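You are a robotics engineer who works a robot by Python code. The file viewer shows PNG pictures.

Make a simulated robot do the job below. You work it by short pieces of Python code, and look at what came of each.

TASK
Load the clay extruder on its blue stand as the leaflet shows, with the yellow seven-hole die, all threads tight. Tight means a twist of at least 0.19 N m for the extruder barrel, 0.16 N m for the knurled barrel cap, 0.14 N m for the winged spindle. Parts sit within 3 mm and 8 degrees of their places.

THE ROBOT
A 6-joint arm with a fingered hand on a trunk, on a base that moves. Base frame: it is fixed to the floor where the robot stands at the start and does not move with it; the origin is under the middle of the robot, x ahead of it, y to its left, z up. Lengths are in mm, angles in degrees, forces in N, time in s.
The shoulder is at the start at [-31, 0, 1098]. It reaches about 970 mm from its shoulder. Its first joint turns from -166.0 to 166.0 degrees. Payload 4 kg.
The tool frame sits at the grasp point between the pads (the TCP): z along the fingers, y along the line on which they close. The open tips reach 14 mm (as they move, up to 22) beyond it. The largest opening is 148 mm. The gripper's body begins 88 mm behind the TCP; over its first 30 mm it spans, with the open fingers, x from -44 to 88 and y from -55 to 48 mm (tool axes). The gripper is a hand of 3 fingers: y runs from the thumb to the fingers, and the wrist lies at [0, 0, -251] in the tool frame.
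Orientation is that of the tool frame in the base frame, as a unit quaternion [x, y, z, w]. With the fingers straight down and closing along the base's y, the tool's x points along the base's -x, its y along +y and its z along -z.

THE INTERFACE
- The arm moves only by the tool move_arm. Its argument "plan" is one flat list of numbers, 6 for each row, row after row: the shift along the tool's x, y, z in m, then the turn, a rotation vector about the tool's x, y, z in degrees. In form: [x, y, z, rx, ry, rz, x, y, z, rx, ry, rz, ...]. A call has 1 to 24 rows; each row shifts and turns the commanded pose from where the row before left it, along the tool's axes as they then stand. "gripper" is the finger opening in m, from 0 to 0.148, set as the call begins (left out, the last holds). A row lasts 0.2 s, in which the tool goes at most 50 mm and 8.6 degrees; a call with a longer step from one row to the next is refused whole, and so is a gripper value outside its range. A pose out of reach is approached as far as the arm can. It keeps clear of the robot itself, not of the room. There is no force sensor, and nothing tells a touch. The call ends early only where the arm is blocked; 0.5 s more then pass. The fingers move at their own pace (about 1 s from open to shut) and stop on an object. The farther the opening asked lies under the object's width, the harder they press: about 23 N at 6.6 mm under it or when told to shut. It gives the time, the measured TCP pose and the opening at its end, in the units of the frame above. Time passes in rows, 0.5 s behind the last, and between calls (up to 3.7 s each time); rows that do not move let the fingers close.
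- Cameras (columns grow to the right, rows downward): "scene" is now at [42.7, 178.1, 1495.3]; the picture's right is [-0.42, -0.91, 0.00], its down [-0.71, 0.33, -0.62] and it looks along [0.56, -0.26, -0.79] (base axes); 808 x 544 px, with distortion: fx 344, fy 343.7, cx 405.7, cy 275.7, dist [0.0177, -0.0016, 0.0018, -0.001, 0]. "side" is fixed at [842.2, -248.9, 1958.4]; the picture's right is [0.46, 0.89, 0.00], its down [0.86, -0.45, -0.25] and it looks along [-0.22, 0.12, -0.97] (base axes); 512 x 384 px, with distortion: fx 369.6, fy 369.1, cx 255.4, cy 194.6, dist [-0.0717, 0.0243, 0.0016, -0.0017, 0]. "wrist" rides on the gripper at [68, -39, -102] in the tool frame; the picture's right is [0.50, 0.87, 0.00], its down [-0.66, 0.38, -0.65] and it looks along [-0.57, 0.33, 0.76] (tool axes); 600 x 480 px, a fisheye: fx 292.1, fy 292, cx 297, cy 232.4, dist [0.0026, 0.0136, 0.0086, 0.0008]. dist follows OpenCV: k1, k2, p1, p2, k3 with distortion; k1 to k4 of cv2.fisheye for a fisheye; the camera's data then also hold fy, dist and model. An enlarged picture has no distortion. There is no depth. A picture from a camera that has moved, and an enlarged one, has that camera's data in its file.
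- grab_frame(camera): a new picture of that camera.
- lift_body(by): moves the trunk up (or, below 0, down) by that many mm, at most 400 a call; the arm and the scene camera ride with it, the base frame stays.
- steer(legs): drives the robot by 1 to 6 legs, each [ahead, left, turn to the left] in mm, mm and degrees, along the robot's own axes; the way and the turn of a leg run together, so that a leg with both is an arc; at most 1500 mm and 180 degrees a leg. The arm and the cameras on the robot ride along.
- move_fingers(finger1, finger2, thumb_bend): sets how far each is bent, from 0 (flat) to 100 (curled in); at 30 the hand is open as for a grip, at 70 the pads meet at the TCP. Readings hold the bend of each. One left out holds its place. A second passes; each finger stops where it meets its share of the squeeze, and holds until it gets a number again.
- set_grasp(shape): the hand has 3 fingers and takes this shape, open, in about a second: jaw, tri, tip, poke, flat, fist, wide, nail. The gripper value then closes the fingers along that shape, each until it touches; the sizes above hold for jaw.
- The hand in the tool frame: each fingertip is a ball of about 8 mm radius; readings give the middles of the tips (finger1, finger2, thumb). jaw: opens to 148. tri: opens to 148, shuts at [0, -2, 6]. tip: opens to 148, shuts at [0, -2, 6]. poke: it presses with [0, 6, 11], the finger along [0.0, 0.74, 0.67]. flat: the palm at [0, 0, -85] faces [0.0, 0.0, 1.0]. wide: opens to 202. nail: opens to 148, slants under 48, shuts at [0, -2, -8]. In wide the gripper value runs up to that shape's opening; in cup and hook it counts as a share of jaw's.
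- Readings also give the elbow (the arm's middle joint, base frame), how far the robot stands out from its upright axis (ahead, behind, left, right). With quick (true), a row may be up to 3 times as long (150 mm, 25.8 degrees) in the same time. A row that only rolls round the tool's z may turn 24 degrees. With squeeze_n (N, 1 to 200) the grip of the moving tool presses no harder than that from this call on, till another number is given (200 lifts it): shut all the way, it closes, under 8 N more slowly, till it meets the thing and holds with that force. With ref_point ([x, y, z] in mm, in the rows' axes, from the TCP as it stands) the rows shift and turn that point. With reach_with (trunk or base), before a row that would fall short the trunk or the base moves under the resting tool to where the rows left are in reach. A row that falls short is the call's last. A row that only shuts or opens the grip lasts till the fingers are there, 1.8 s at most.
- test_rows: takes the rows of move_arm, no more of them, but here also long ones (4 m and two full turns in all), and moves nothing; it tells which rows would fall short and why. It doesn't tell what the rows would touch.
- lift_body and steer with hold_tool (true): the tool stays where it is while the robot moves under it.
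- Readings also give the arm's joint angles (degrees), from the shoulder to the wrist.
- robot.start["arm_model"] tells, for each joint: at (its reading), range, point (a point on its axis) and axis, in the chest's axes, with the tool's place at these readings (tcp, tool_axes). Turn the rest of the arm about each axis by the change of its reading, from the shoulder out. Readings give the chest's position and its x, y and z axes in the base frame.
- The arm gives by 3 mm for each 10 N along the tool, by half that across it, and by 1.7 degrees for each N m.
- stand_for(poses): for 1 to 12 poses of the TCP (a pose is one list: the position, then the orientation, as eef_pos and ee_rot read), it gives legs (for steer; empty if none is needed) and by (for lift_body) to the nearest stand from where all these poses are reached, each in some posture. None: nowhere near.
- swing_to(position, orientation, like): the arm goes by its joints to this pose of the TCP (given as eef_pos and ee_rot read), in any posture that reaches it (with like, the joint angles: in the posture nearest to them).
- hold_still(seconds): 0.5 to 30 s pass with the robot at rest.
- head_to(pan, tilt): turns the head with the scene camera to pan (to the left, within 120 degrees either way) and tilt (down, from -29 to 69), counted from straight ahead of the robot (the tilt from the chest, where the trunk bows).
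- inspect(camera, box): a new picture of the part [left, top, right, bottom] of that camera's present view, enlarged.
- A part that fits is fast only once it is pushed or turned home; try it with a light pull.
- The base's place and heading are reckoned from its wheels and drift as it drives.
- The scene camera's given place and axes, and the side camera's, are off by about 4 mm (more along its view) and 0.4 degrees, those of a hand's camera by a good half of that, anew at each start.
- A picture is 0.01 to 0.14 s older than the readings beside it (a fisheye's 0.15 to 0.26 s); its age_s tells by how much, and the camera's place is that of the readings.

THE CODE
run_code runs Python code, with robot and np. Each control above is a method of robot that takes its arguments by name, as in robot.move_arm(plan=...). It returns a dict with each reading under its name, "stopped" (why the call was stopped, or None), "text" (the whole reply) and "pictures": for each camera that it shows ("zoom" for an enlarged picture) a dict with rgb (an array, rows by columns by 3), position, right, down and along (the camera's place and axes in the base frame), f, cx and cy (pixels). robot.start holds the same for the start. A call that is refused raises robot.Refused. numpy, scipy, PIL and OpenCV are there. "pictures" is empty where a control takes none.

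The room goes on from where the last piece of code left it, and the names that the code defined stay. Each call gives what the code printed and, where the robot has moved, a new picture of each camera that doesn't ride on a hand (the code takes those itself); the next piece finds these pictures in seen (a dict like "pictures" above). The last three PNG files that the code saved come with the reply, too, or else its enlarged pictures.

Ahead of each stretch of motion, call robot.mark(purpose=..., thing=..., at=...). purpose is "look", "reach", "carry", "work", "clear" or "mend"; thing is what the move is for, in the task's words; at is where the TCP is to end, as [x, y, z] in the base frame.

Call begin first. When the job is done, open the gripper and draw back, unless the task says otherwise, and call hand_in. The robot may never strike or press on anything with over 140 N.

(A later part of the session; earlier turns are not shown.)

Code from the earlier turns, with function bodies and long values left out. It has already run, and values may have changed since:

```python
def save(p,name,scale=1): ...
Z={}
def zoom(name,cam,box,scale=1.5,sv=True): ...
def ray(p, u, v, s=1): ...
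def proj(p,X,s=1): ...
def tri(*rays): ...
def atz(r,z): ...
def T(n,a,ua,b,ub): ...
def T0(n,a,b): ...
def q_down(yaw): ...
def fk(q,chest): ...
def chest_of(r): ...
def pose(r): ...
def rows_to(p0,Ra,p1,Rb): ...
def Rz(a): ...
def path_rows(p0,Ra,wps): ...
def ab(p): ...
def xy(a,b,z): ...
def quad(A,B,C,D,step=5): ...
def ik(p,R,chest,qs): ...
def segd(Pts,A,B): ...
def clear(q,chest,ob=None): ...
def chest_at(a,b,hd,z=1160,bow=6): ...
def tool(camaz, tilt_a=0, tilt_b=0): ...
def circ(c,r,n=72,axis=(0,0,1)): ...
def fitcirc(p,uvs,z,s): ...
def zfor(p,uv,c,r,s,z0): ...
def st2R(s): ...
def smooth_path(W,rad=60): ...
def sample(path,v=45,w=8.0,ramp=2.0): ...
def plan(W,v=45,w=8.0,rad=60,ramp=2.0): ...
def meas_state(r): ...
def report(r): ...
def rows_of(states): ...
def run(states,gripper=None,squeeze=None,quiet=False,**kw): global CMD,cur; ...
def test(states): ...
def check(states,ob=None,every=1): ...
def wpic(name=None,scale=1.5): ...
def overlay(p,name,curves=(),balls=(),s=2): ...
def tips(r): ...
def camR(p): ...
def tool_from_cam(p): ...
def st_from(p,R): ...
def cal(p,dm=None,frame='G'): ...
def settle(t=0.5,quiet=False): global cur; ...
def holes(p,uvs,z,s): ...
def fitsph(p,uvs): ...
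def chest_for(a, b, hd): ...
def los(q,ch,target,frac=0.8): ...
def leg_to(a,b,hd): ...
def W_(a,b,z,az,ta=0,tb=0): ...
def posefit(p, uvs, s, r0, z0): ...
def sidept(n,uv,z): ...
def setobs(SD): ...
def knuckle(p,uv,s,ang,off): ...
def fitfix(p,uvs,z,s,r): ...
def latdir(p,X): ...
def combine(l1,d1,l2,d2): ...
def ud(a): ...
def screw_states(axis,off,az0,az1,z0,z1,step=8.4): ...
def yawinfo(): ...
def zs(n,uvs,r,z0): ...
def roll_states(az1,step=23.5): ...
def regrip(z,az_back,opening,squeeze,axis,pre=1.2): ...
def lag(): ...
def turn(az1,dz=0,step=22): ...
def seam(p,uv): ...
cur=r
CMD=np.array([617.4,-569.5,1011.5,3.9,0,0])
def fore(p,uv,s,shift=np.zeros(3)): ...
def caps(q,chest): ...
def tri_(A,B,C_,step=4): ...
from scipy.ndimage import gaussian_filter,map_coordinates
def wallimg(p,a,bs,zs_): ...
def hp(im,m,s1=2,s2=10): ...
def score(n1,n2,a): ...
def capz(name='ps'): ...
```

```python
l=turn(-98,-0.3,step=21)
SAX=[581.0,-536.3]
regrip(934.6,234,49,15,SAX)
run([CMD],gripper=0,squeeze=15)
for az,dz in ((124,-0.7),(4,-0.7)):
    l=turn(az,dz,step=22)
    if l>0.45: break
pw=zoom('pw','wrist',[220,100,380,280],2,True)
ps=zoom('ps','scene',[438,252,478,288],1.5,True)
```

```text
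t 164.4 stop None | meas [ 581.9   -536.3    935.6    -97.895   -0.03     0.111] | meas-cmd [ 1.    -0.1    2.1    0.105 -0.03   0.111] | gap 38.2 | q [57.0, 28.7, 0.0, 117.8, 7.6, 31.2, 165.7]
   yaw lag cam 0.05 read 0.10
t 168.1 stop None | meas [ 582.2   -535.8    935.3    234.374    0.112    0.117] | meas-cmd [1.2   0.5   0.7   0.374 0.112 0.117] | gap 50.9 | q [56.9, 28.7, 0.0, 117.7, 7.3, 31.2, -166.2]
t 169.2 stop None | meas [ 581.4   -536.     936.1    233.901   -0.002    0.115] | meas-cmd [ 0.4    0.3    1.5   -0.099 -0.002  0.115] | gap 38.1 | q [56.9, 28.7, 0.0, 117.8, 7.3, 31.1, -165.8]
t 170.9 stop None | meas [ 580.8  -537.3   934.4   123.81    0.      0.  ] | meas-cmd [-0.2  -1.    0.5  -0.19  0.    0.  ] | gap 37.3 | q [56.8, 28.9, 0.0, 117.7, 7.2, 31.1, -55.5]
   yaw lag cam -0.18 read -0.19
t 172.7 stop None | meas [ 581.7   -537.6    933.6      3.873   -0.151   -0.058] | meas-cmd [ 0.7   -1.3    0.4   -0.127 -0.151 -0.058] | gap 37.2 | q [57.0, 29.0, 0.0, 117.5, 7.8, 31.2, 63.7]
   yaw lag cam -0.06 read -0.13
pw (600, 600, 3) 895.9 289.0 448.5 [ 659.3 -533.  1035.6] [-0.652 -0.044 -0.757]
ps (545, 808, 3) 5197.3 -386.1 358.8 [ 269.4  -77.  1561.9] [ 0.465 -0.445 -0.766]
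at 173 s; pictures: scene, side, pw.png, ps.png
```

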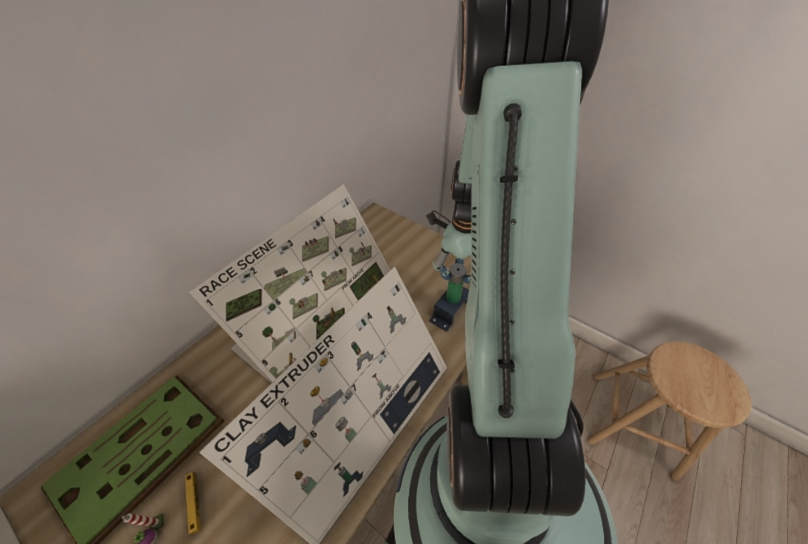

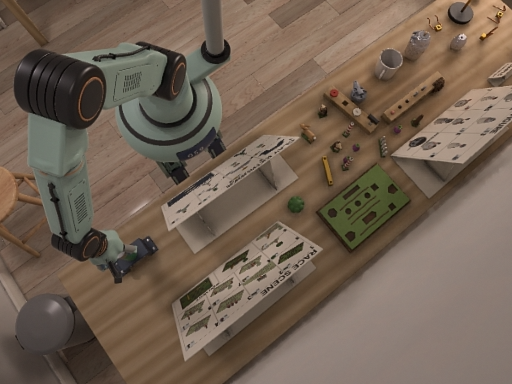

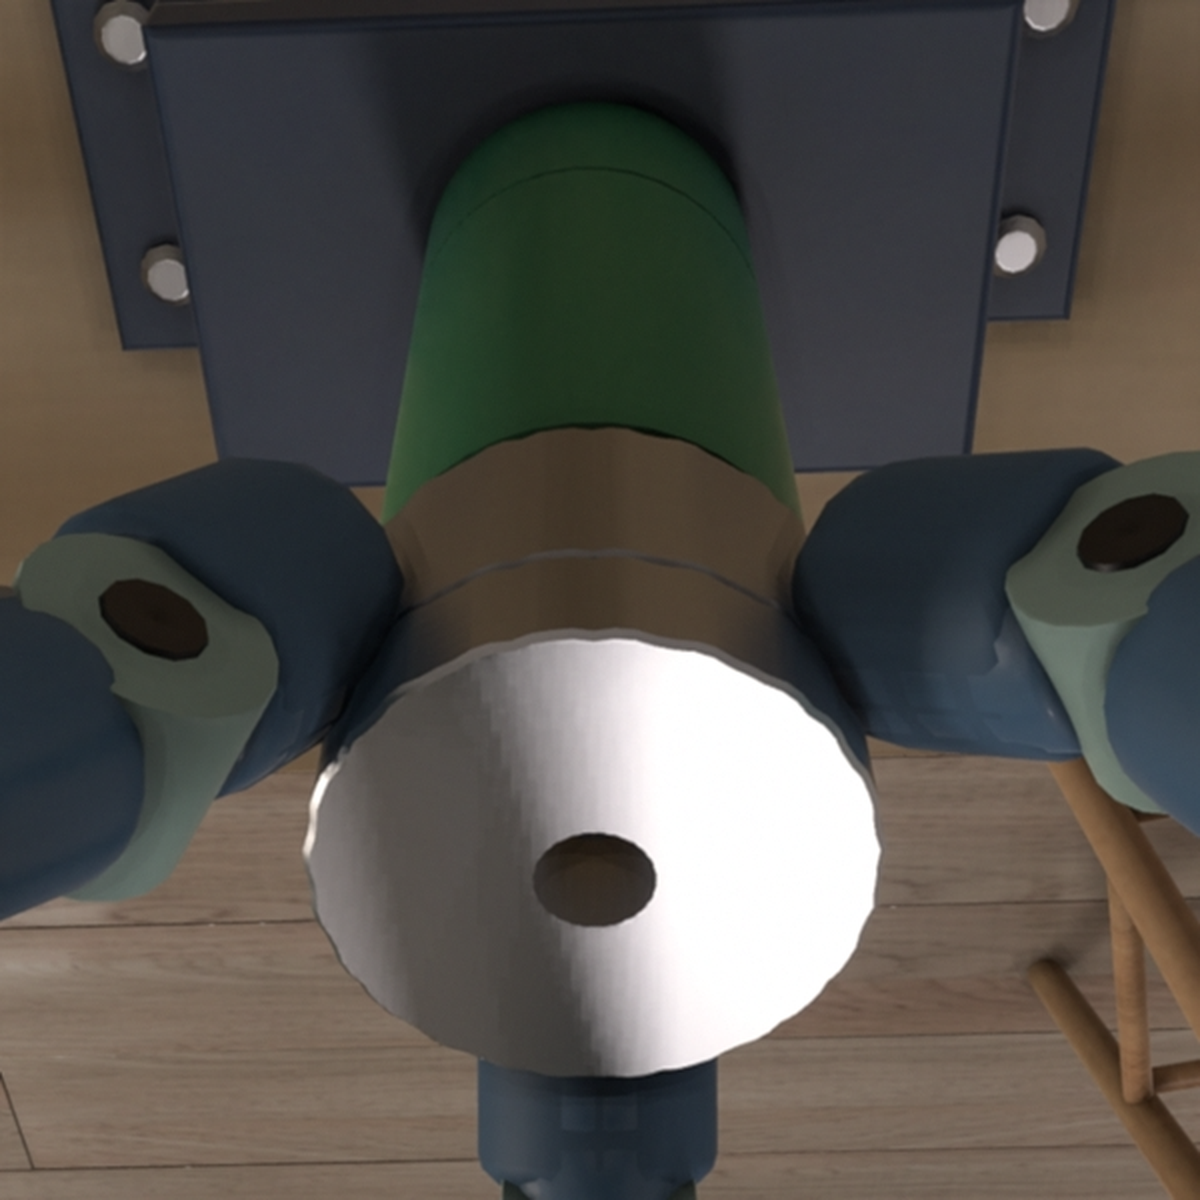

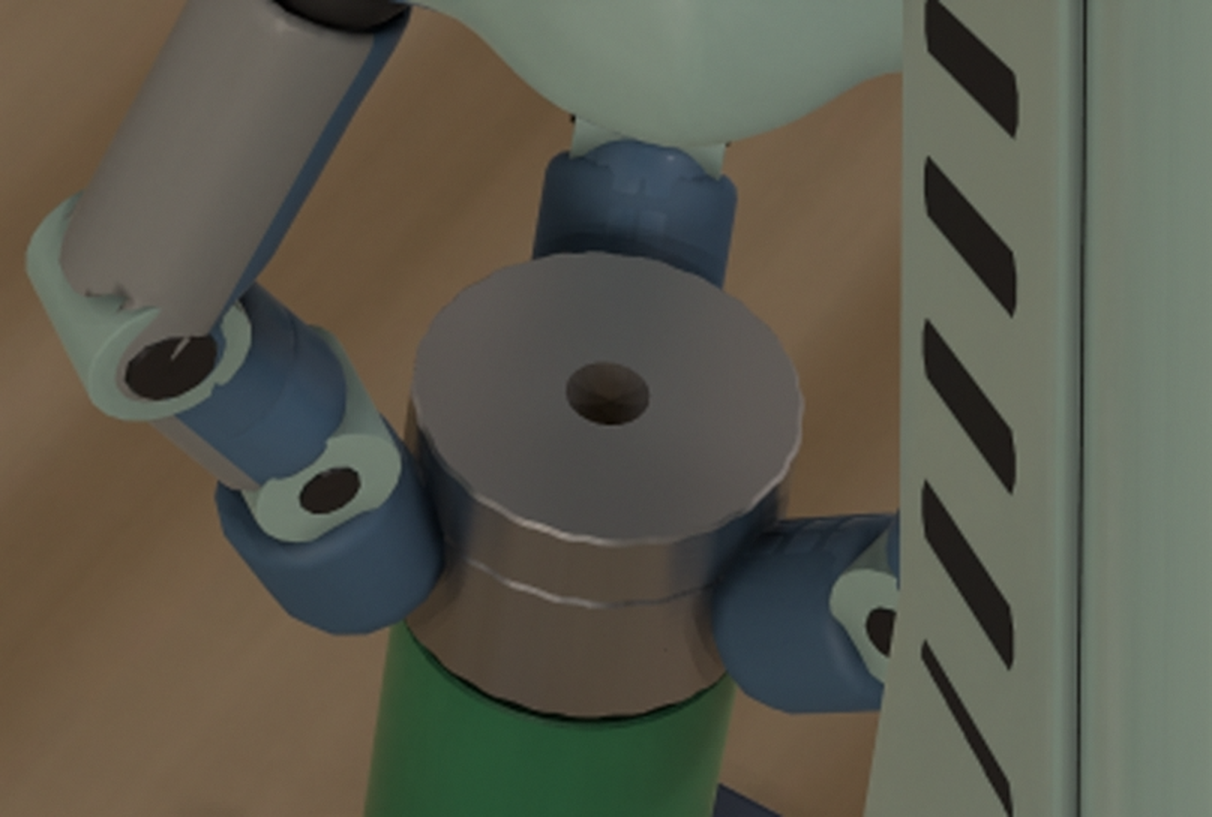

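```python
l=turn(-98,-0.6,step=22)
if l<0.35:
    regrip(932.8,234,49,15,SAX)
    run([CMD],gripper=0,squeeze=15)
    for az,dz in ((124,-0.7),(4,-0.7)):
        l=turn(az,dz,step=22)
        if l>0.35: break
pw=zoom('pw','wrist',[220,100,380,280],2,True)
ps=zoom('ps','scene',[438,252,478,288],1.5,True)
```

```text
t 174.8 stop None | meas [ 581.8   -537.4    933.     -97.895   -0.03     0.111] | meas-cmd [ 0.8   -1.1    0.4    0.105 -0.03   0.111] | gap 37.2 | q [57.0, 29.0, 0.0, 117.7, 7.7, 31.0, 165.5]
   yaw lag cam 0.18 read 0.10
t 179.9 stop None | meas [ 581.5   -536.4    934.9    234.125   -0.112   -0.117] | meas-cmd [ 0.5   -0.1    2.1    0.125 -0.112 -0.117] | gap 49.5 | q [57.0, 28.9, 0.0, 117.8, 7.9, 31.0, -166.7]
t 181.0 stop None | meas [ 582.    -536.3    934.8    234.125   -0.112   -0.117] | meas-cmd [ 1.     0.     2.     0.125 -0.112 -0.117] | gap 37.0 | q [57.0, 29.0, 0.0, 117.8, 7.9, 31.0, -166.6]
t 182.7 stop None | meas [ 582.9   -537.4    933.5    123.81    -0.067    0.093] | meas-cmd [ 1.9   -1.1    1.4   -0.19  -0.067  0.093] | gap 35.4 | q [56.9, 29.1, 0.0, 117.7, 7.5, 30.7, -55.8]
   yaw lag cam -0.22 read -0.19
t 184.5 stop None | meas [ 582.7   -536.3    932.8      3.65    -0.209    0.094] | meas-cmd [ 1.7    0.     1.4   -0.35  -0.209  0.094] | gap 35.2 | q [56.9, 29.0, 0.0, 117.9, 7.8, 30.4, 64.0]
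   yaw lag cam -0.46 read -0.35
pw (600, 600, 3) 895.9 289.0 448.5 [ 659.3 -531.3 1033.6] [-0.65  -0.042 -0.759]
ps (545, 808, 3) 5197.3 -386.1 358.8 [ 269.1  -77.1 1562. ] [ 0.465 -0.445 -0.766]
at 184 s; pictures: scene, side, pw.png, ps.png
```

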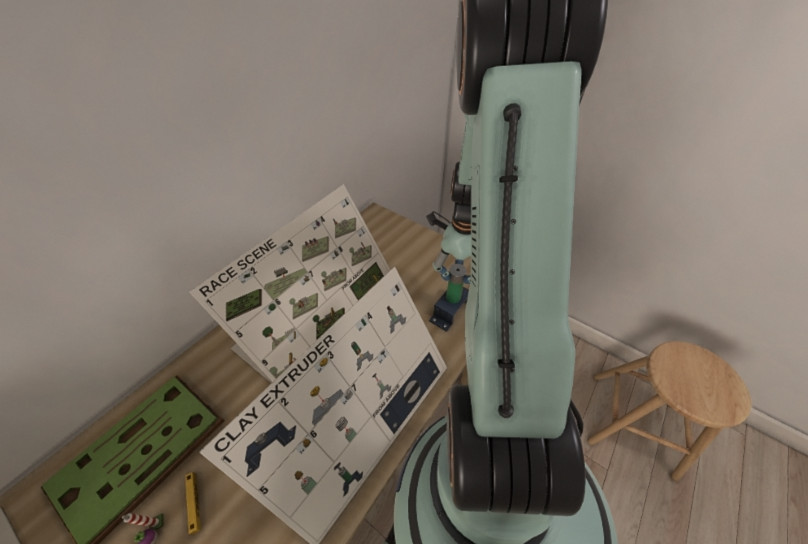

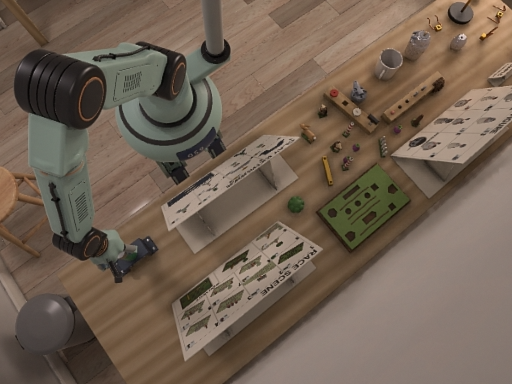

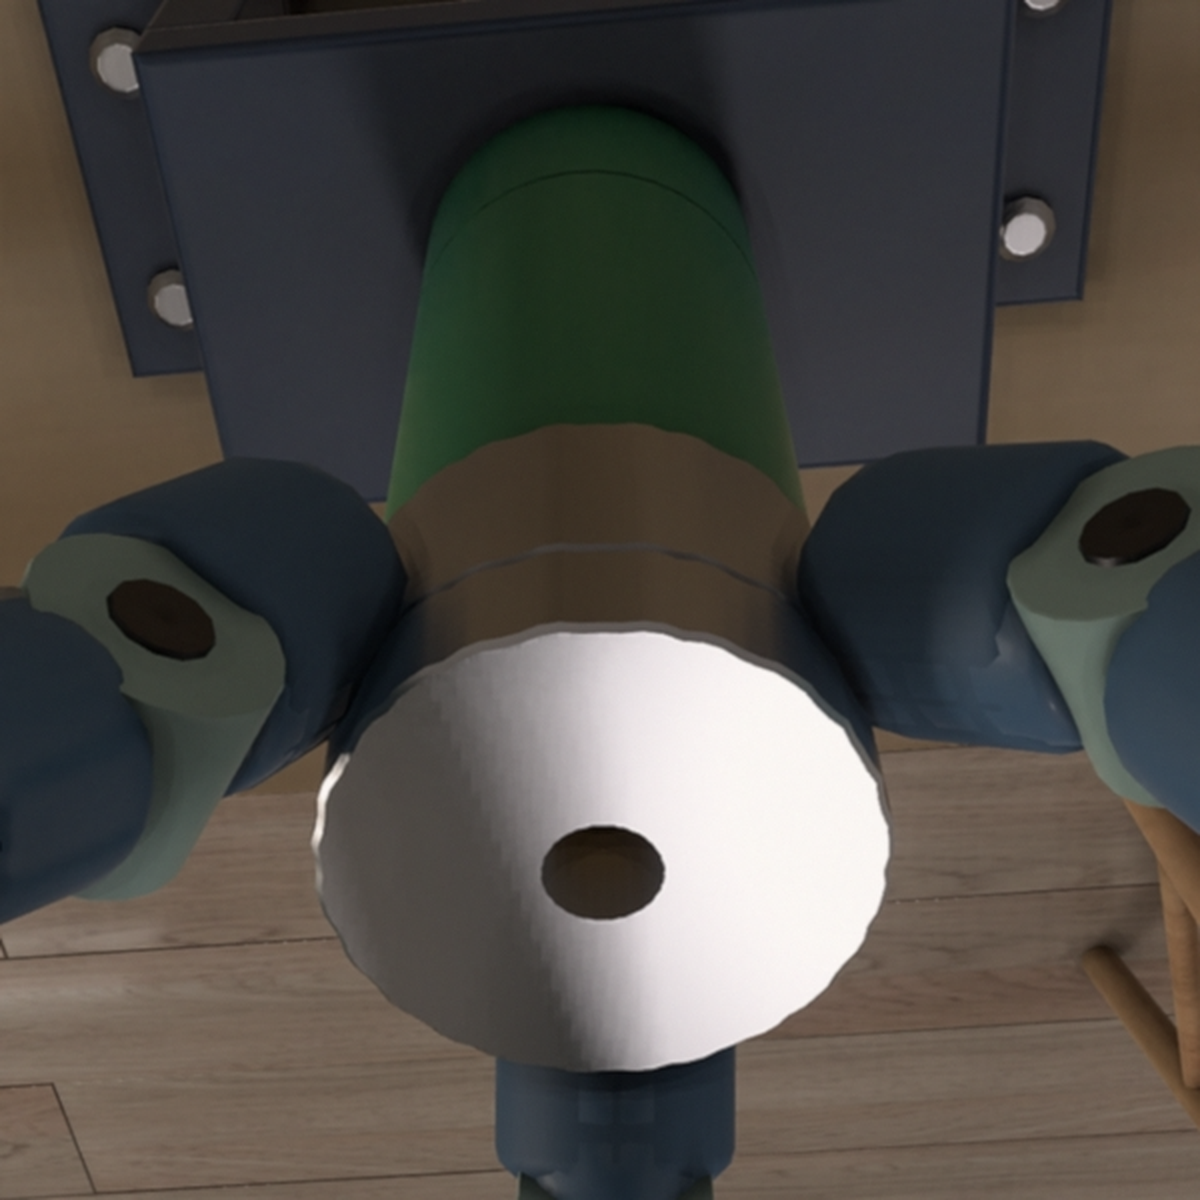

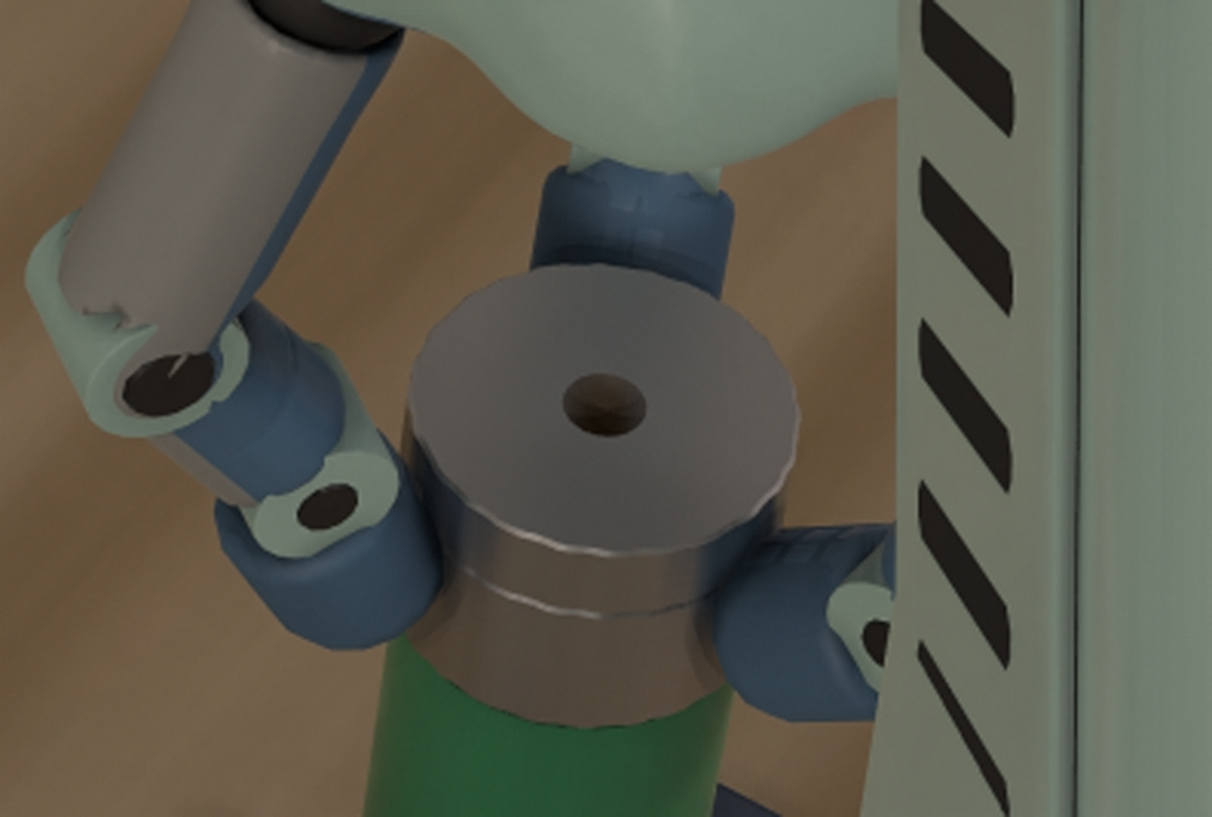

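```python
for az,dz in ((-47,-0.3),(-98,-0.3)):
    l=turn(az,dz,step=22)
    if l>0.35: break
pw=zoom('pw','wrist',[220,100,380,280],2,True)
ps=zoom('ps','scene',[438,252,478,288],1.5,True)
```

```text
t 185.5 stop None | meas [ 582.4   -536.4    932.5    -46.926   -0.174   -0.149] | meas-cmd [ 1.4   -0.1    1.4    0.074 -0.174 -0.149] | gap 35.2 | q [57.0, 29.2, 0.0, 117.7, 8.0, 30.8, 114.4]
   yaw lag cam 0.11 read 0.07
t 186.5 stop None | meas [ 582.1   -536.4    932.8    -97.895   -0.392    0.132] | meas-cmd [ 1.1   -0.1    2.     0.105 -0.392  0.132] | gap 35.2 | q [57.1, 29.1, 0.0, 118.0, 8.3, 30.3, 165.0]
   yaw lag cam 0.21 read 0.10
pw (600, 600, 3) 895.9 289.0 448.5 [ 570.2 -614.3 1033.3] [ 0.094  0.647 -0.757]
ps (545, 808, 3) 5197.3 -386.1 358.8 [ 268.8  -76.8 1561.9] [ 0.465 -0.445 -0.766]
at 186 s; pictures: scene, side, pw.png, ps.png
```

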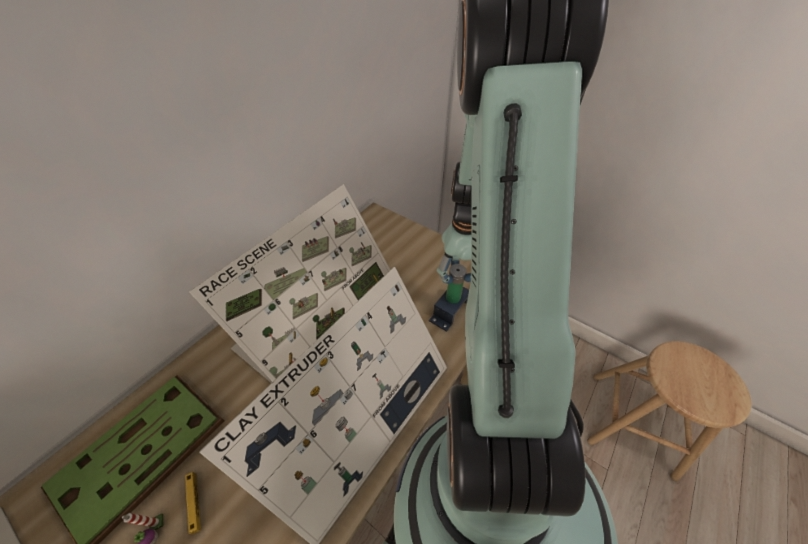

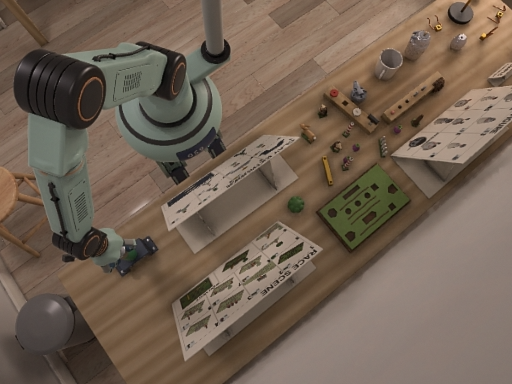

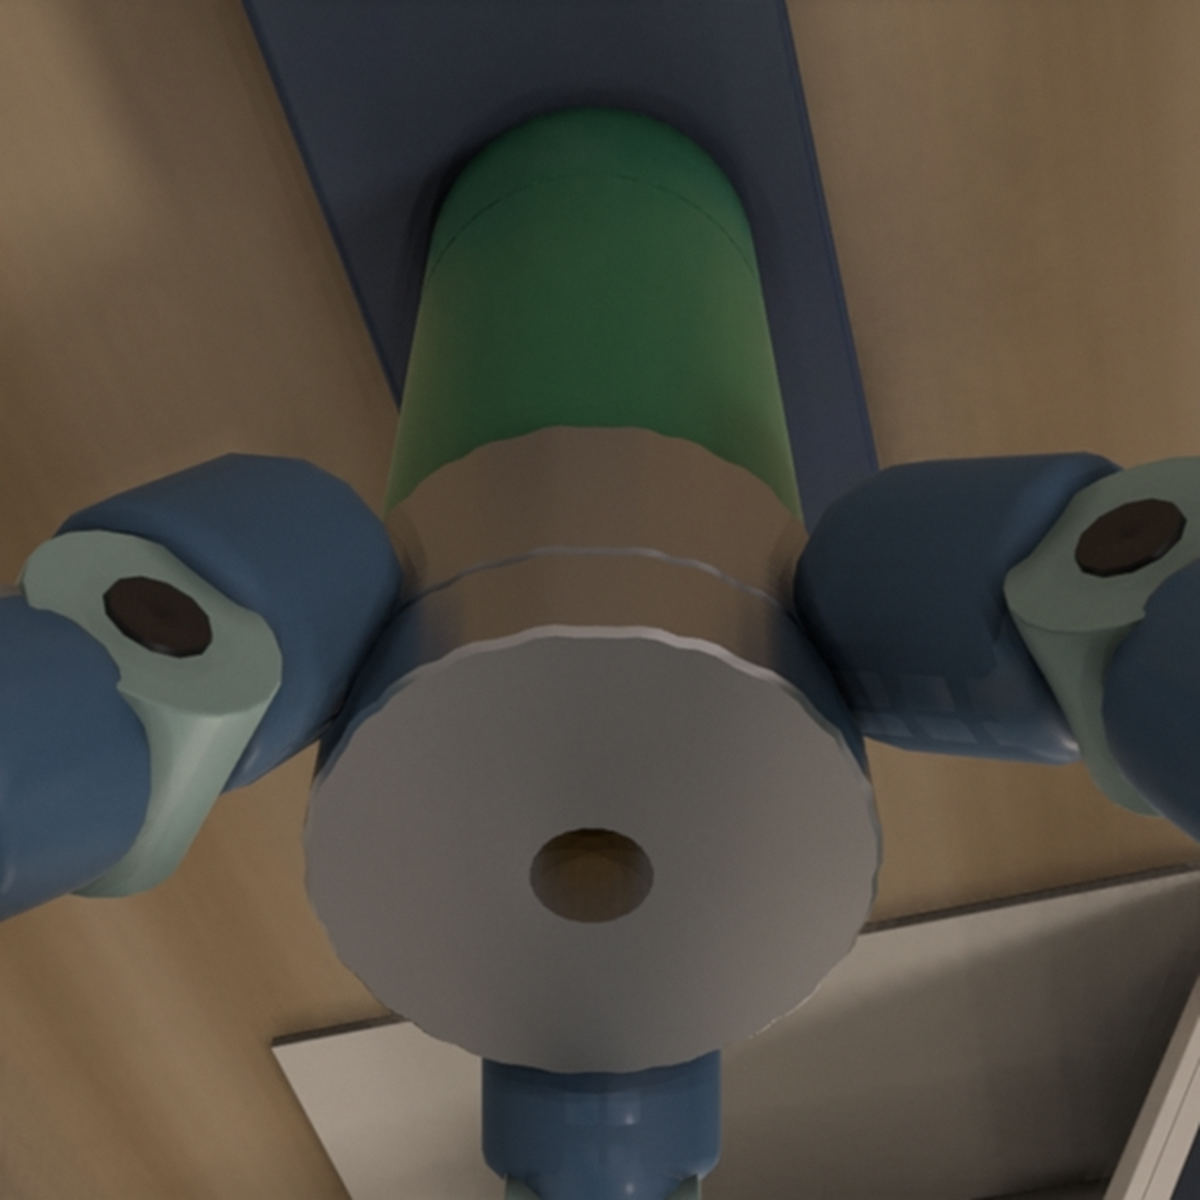

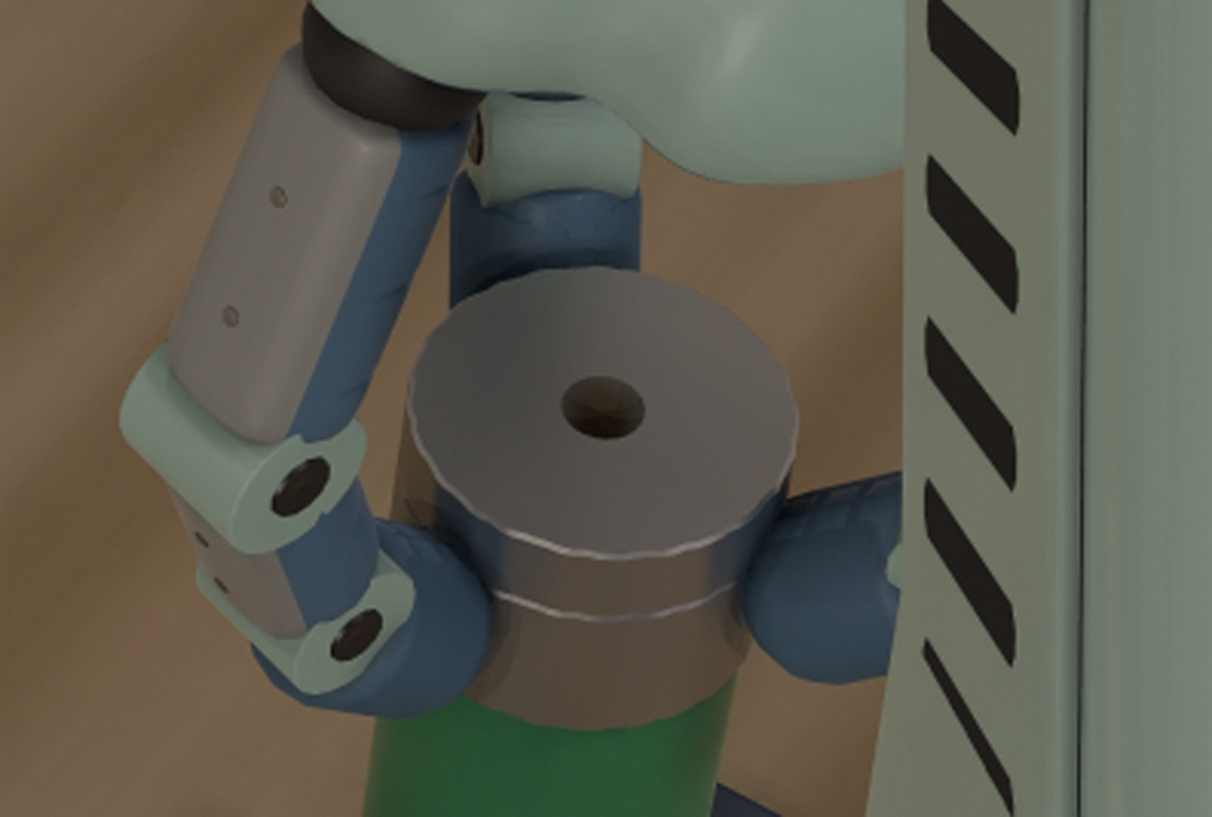

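```python
from scipy.ndimage import map_coordinates
def knurl(pw=None,z=-7.6,show=False):
    pw=pw or robot.inspect(camera='wrist',box=[220,100,380,280])['pictures']['zoom']
    p=cal(pw,frame='T'); g=pw['rgb'].astype(float).sum(2)
    th=np.radians(np.arange(0,360,1.0)); rr=np.arange(18,23,0.05); c=np.zeros(2)
    for it in range(2):
        X=np.stack([c[0]+rr[None]*np.cos(th[:,None]),c[1]+rr[None]*np.sin(th[:,None]),np.full((len(th),len(rr)),z)],-1)
        uv=proj(p,X.reshape(-1,3)); I=map_coordinates(g,[uv[:,1],uv[:,0]],order=1).reshape(len(th),-1)
        D=np.abs(np.gradient(gaussian_filter(I,(0.7,2)),axis=1)); r=rr[D.argmax(1)]
        A=np.stack([np.ones_like(th),np.cos(th),np.sin(th)],1); k=np.linalg.lstsq(A,r,rcond=None)[0]; c=c+k[1:]
    res=np.clip(r-gaussian_filter(r,8,mode='wrap'),-0.25,0.25); F=np.fft.rfft(res)
    n=np.argmax(np.abs(F[12:60]))+12
    print('   knurl n',n,'amp %.3f'%(np.abs(F[n])/180),'phase deg %.2f'%((-np.degrees(np.angle(F[n]))/n)%(360/n)),'c',c.round(2))
    return pw
knurl(pw)
regrip(931.5,234,49,15,SAX)
run([CMD],gripper=0,squeeze=15)
knurl()
for az,dz in ((168,-0.4),(114,-0.3)):
    l=turn(az,dz,step=22); knurl()
    if l>0.35: break
pw=zoom('pw','wrist',[220,100,380,280],2,True)
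ps=zoom('ps','scene',[438,252,478,288],1.5,True)
```

```text
knurl n 24 amp 0.073 phase deg 8.37 c [-0.2  -0.53]
t 191.0 stop None | meas [ 581.2   -536.9    930.6    234.374    0.005   -0.229] | meas-cmd [ 0.2   -0.6   -0.9    0.374  0.005 -0.229] | gap 48.9 | q [57.0, 29.3, 0.0, 117.5, 7.7, 31.1, -166.7]
t 192.1 stop None | meas [ 581.4   -537.     930.2    234.013    0.002   -0.115] | meas-cmd [ 0.4   -0.7   -1.3    0.013  0.002 -0.115] | gap 34.4 | q [57.0, 29.3, 0.0, 117.5, 7.7, 31.0, -166.5]
   knurl n 24 amp 0.086 phase deg 9.36 c [-0.61  0.82]
t 193.3 stop None | meas [ 580.4   -537.7    930.1    168.164   -0.195    0.121] | meas-cmd [-0.6   -1.4   -1.     0.164 -0.195  0.121] | gap 34.1 | q [57.1, 29.3, 0.0, 117.8, 8.0, 30.4, -100.7]
   yaw lag cam 0.00 read 0.16
   knurl n 24 amp 0.080 phase deg 7.17 c [-0.22  1.09]
t 194.6 stop None | meas [ 581.5   -535.2    931.2    114.732   -0.119    0.196] | meas-cmd [ 0.5    1.1    0.4    0.732 -0.119  0.196] | gap 33.1 | q [56.8, 29.2, 0.0, 118.1, 7.5, 30.2, -46.7]
   yaw lag cam 0.79 read 0.73
   knurl n 24 amp 0.094 phase deg 8.22 c [-1.27  1.78]
pw (600, 600, 3) 895.9 289.0 448.5 [ 547.9 -464.1 1032.9] [ 0.275 -0.597 -0.754]
ps (545, 808, 3) 5197.3 -386.1 358.8 [ 269.2  -76.1 1561.9] [ 0.465 -0.445 -0.765]
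at 195 s; pictures: scene, side, pw.png, ps.png
```

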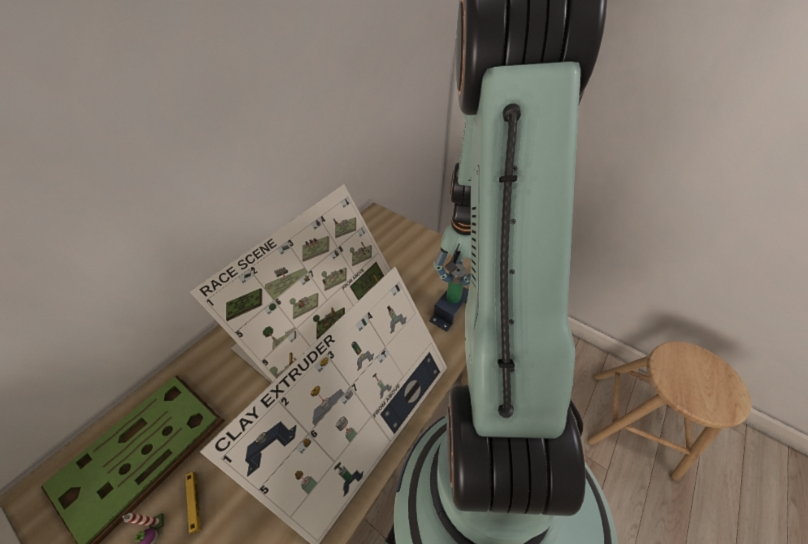

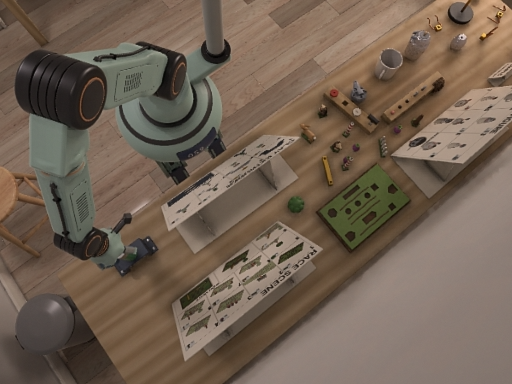

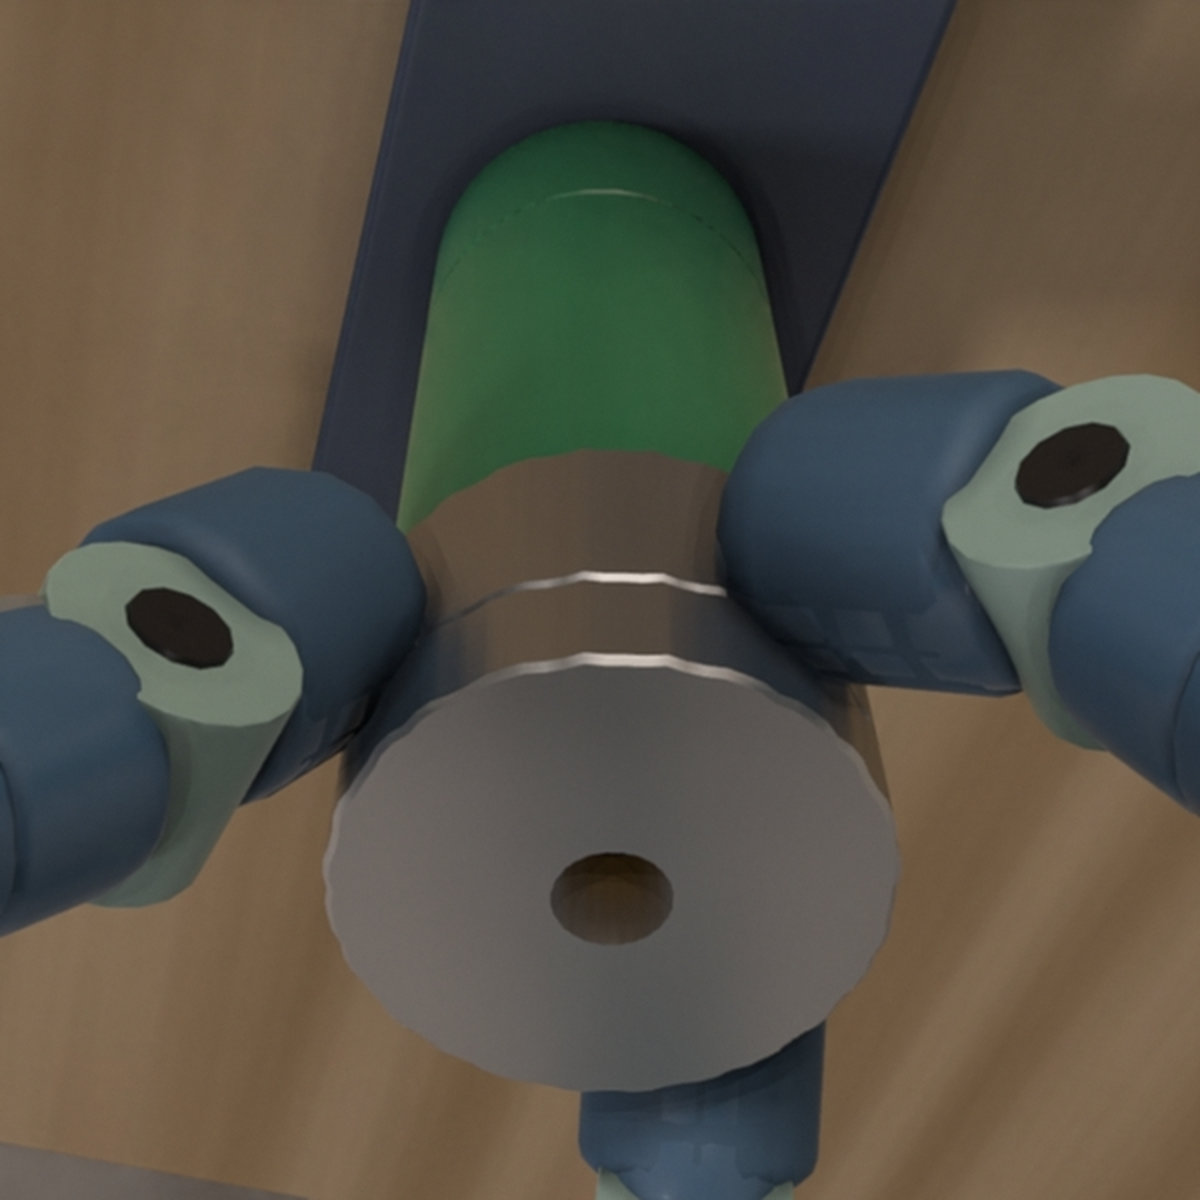

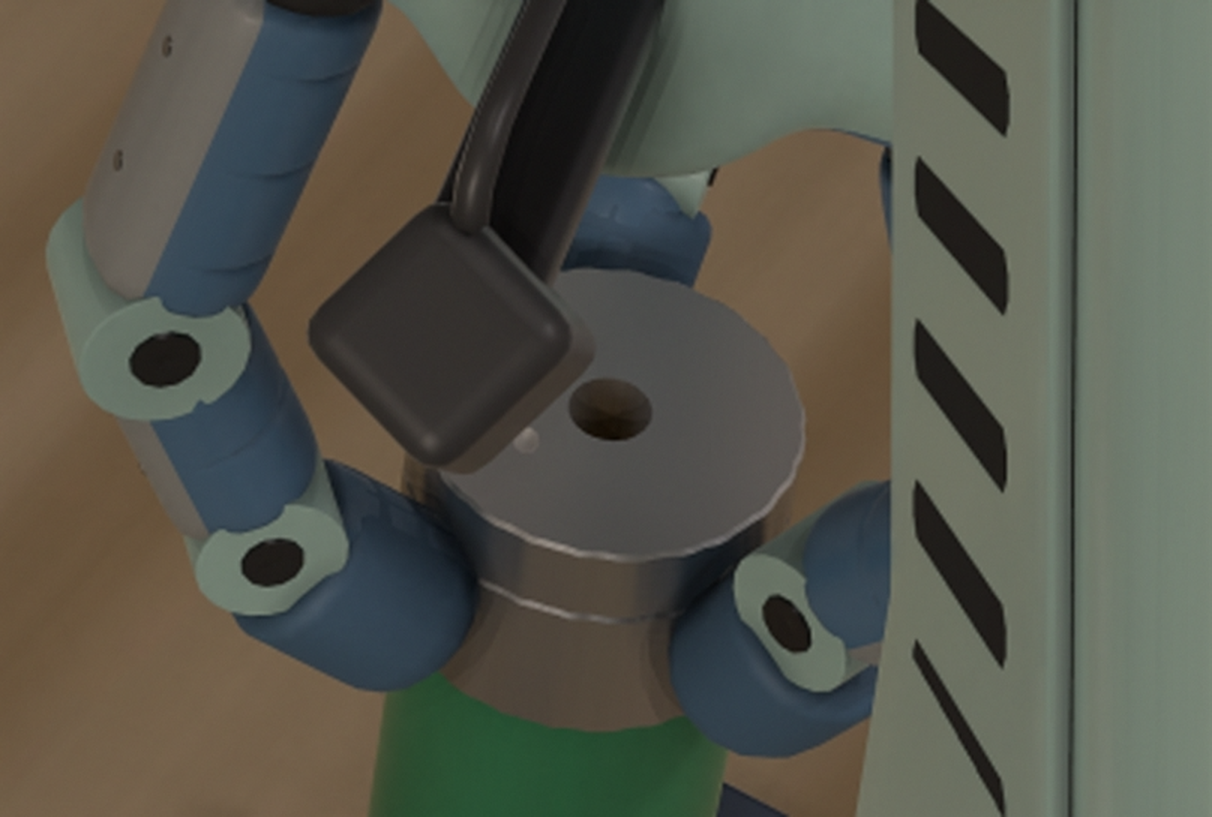

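```python
ps0=ps
l=turn(104,0,step=5); knurl()
pw=zoom('pw','wrist',[220,100,380,280],2,True)
ps=zoom('ps','scene',[438,252,478,288],1.5,True)
print(cur['fingertips'])
```

```text
t 195.6 stop None | meas [ 582.    -535.2    931.7    105.046   -0.      -0.256] | meas-cmd [ 1.     1.1    0.9    1.046 -0.    -0.256] | gap 33.3 | q [56.9, 29.2, 0.0, 118.0, 8.0, 30.7, -37.6]
   yaw lag cam 1.22 read 1.05
   knurl n 24 amp 0.061 phase deg 12.75 c [-1.95  1.86]
pw (600, 600, 3) 895.9 289.0 448.5 [ 559.2 -458.6 1034. ] [ 0.172 -0.628 -0.759]
ps (545, 808, 3) 5197.3 -386.1 358.8 [ 269.3  -76.1 1561.9] [ 0.465 -0.445 -0.765]
[[23.0, 3.1, 4.5], [-15.8, 22.4, 4.7], [-0.2, -23.2, 5.7]]
at 196 s; pictures: scene, side, pw.png, ps.png
```

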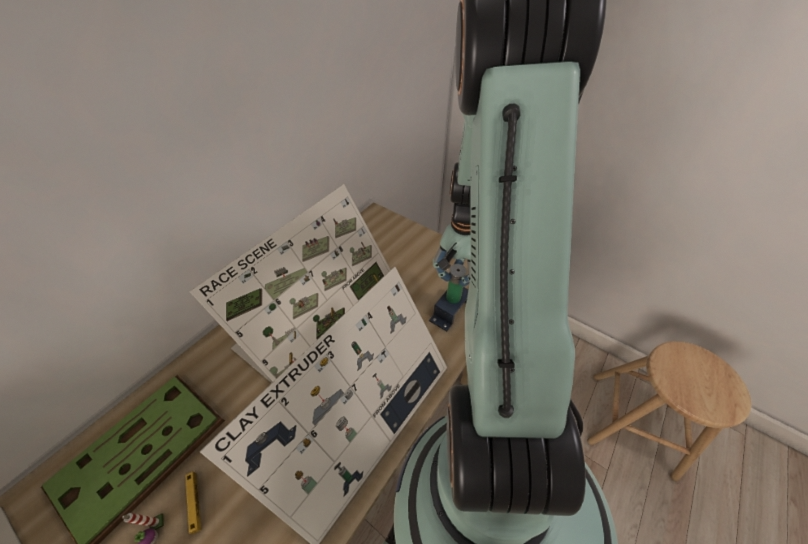

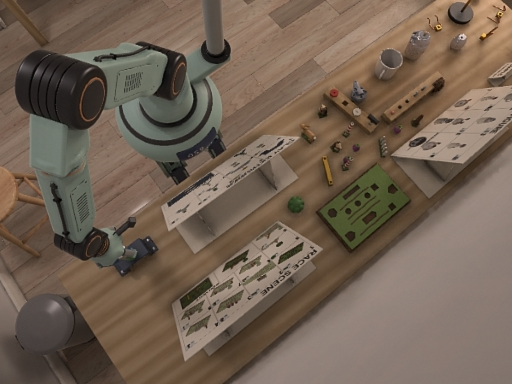

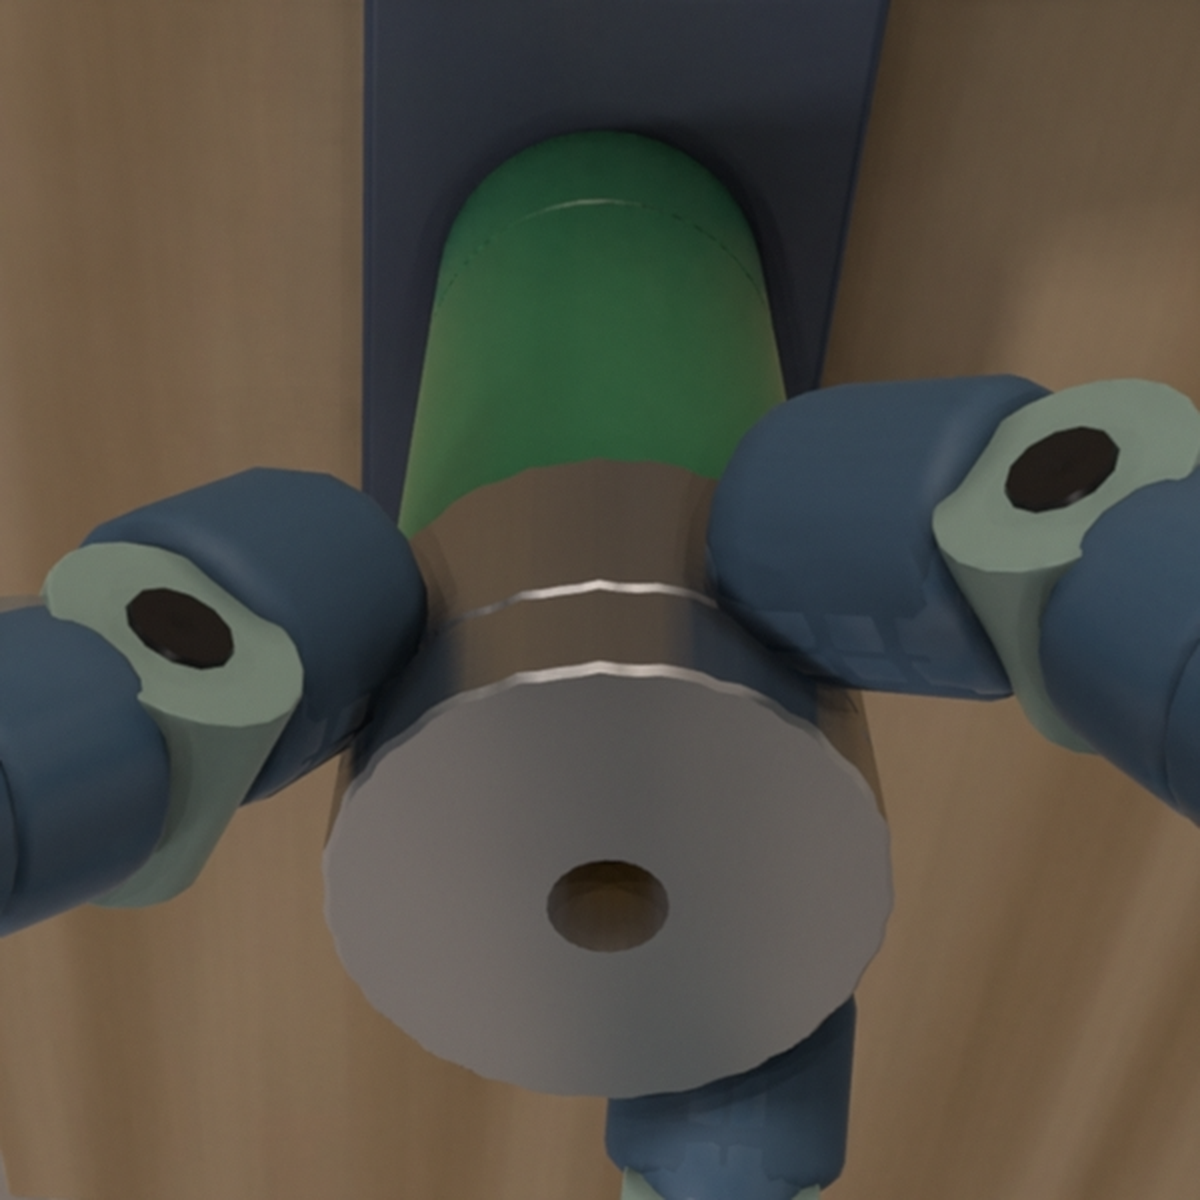

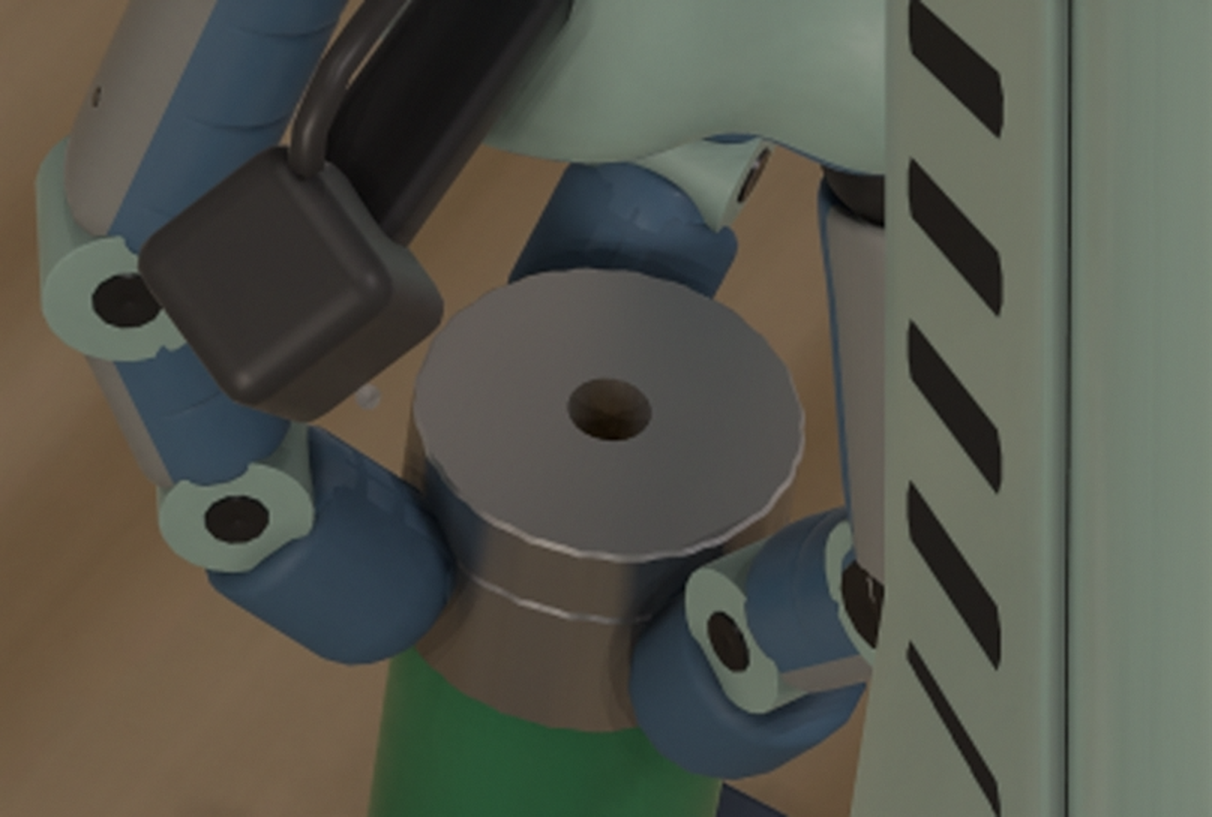

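```python
s1=zoom('sp','side',[345,90,405,140],2)
ims=[]
for k in ['scene_block','scene_blk2','w1','w2','w1f','side_block']:
    print(k,Z[k]['position'],Z[k]['rgb'].shape)
save(Z['scene_block'],'a.png',1.5); save(Z['scene_blk2'],'b.png',1.5)
```

```text
sp (384, 512, 3) 2740.0 -644.6 792.7 [ 842.2 -248.9 1958.4] [-0.222  0.115 -0.968]
scene_block [  42.7  178.1 1495.3] (545, 808, 3)
scene_blk2 [ 171.5  -66.  1559.3] (545, 808, 3)
w1 [ 374.4  262.8 1002.6] (480, 600, 3)
w2 [380.  265.2 939.3] (480, 600, 3)
w1f [ 374.4  262.8 1002.6] (600, 600, 3)
side_block [ 842.2 -248.9 1958.4] (384, 512, 3)
at 196 s; pictures: sp.png, a.png, b.png
```

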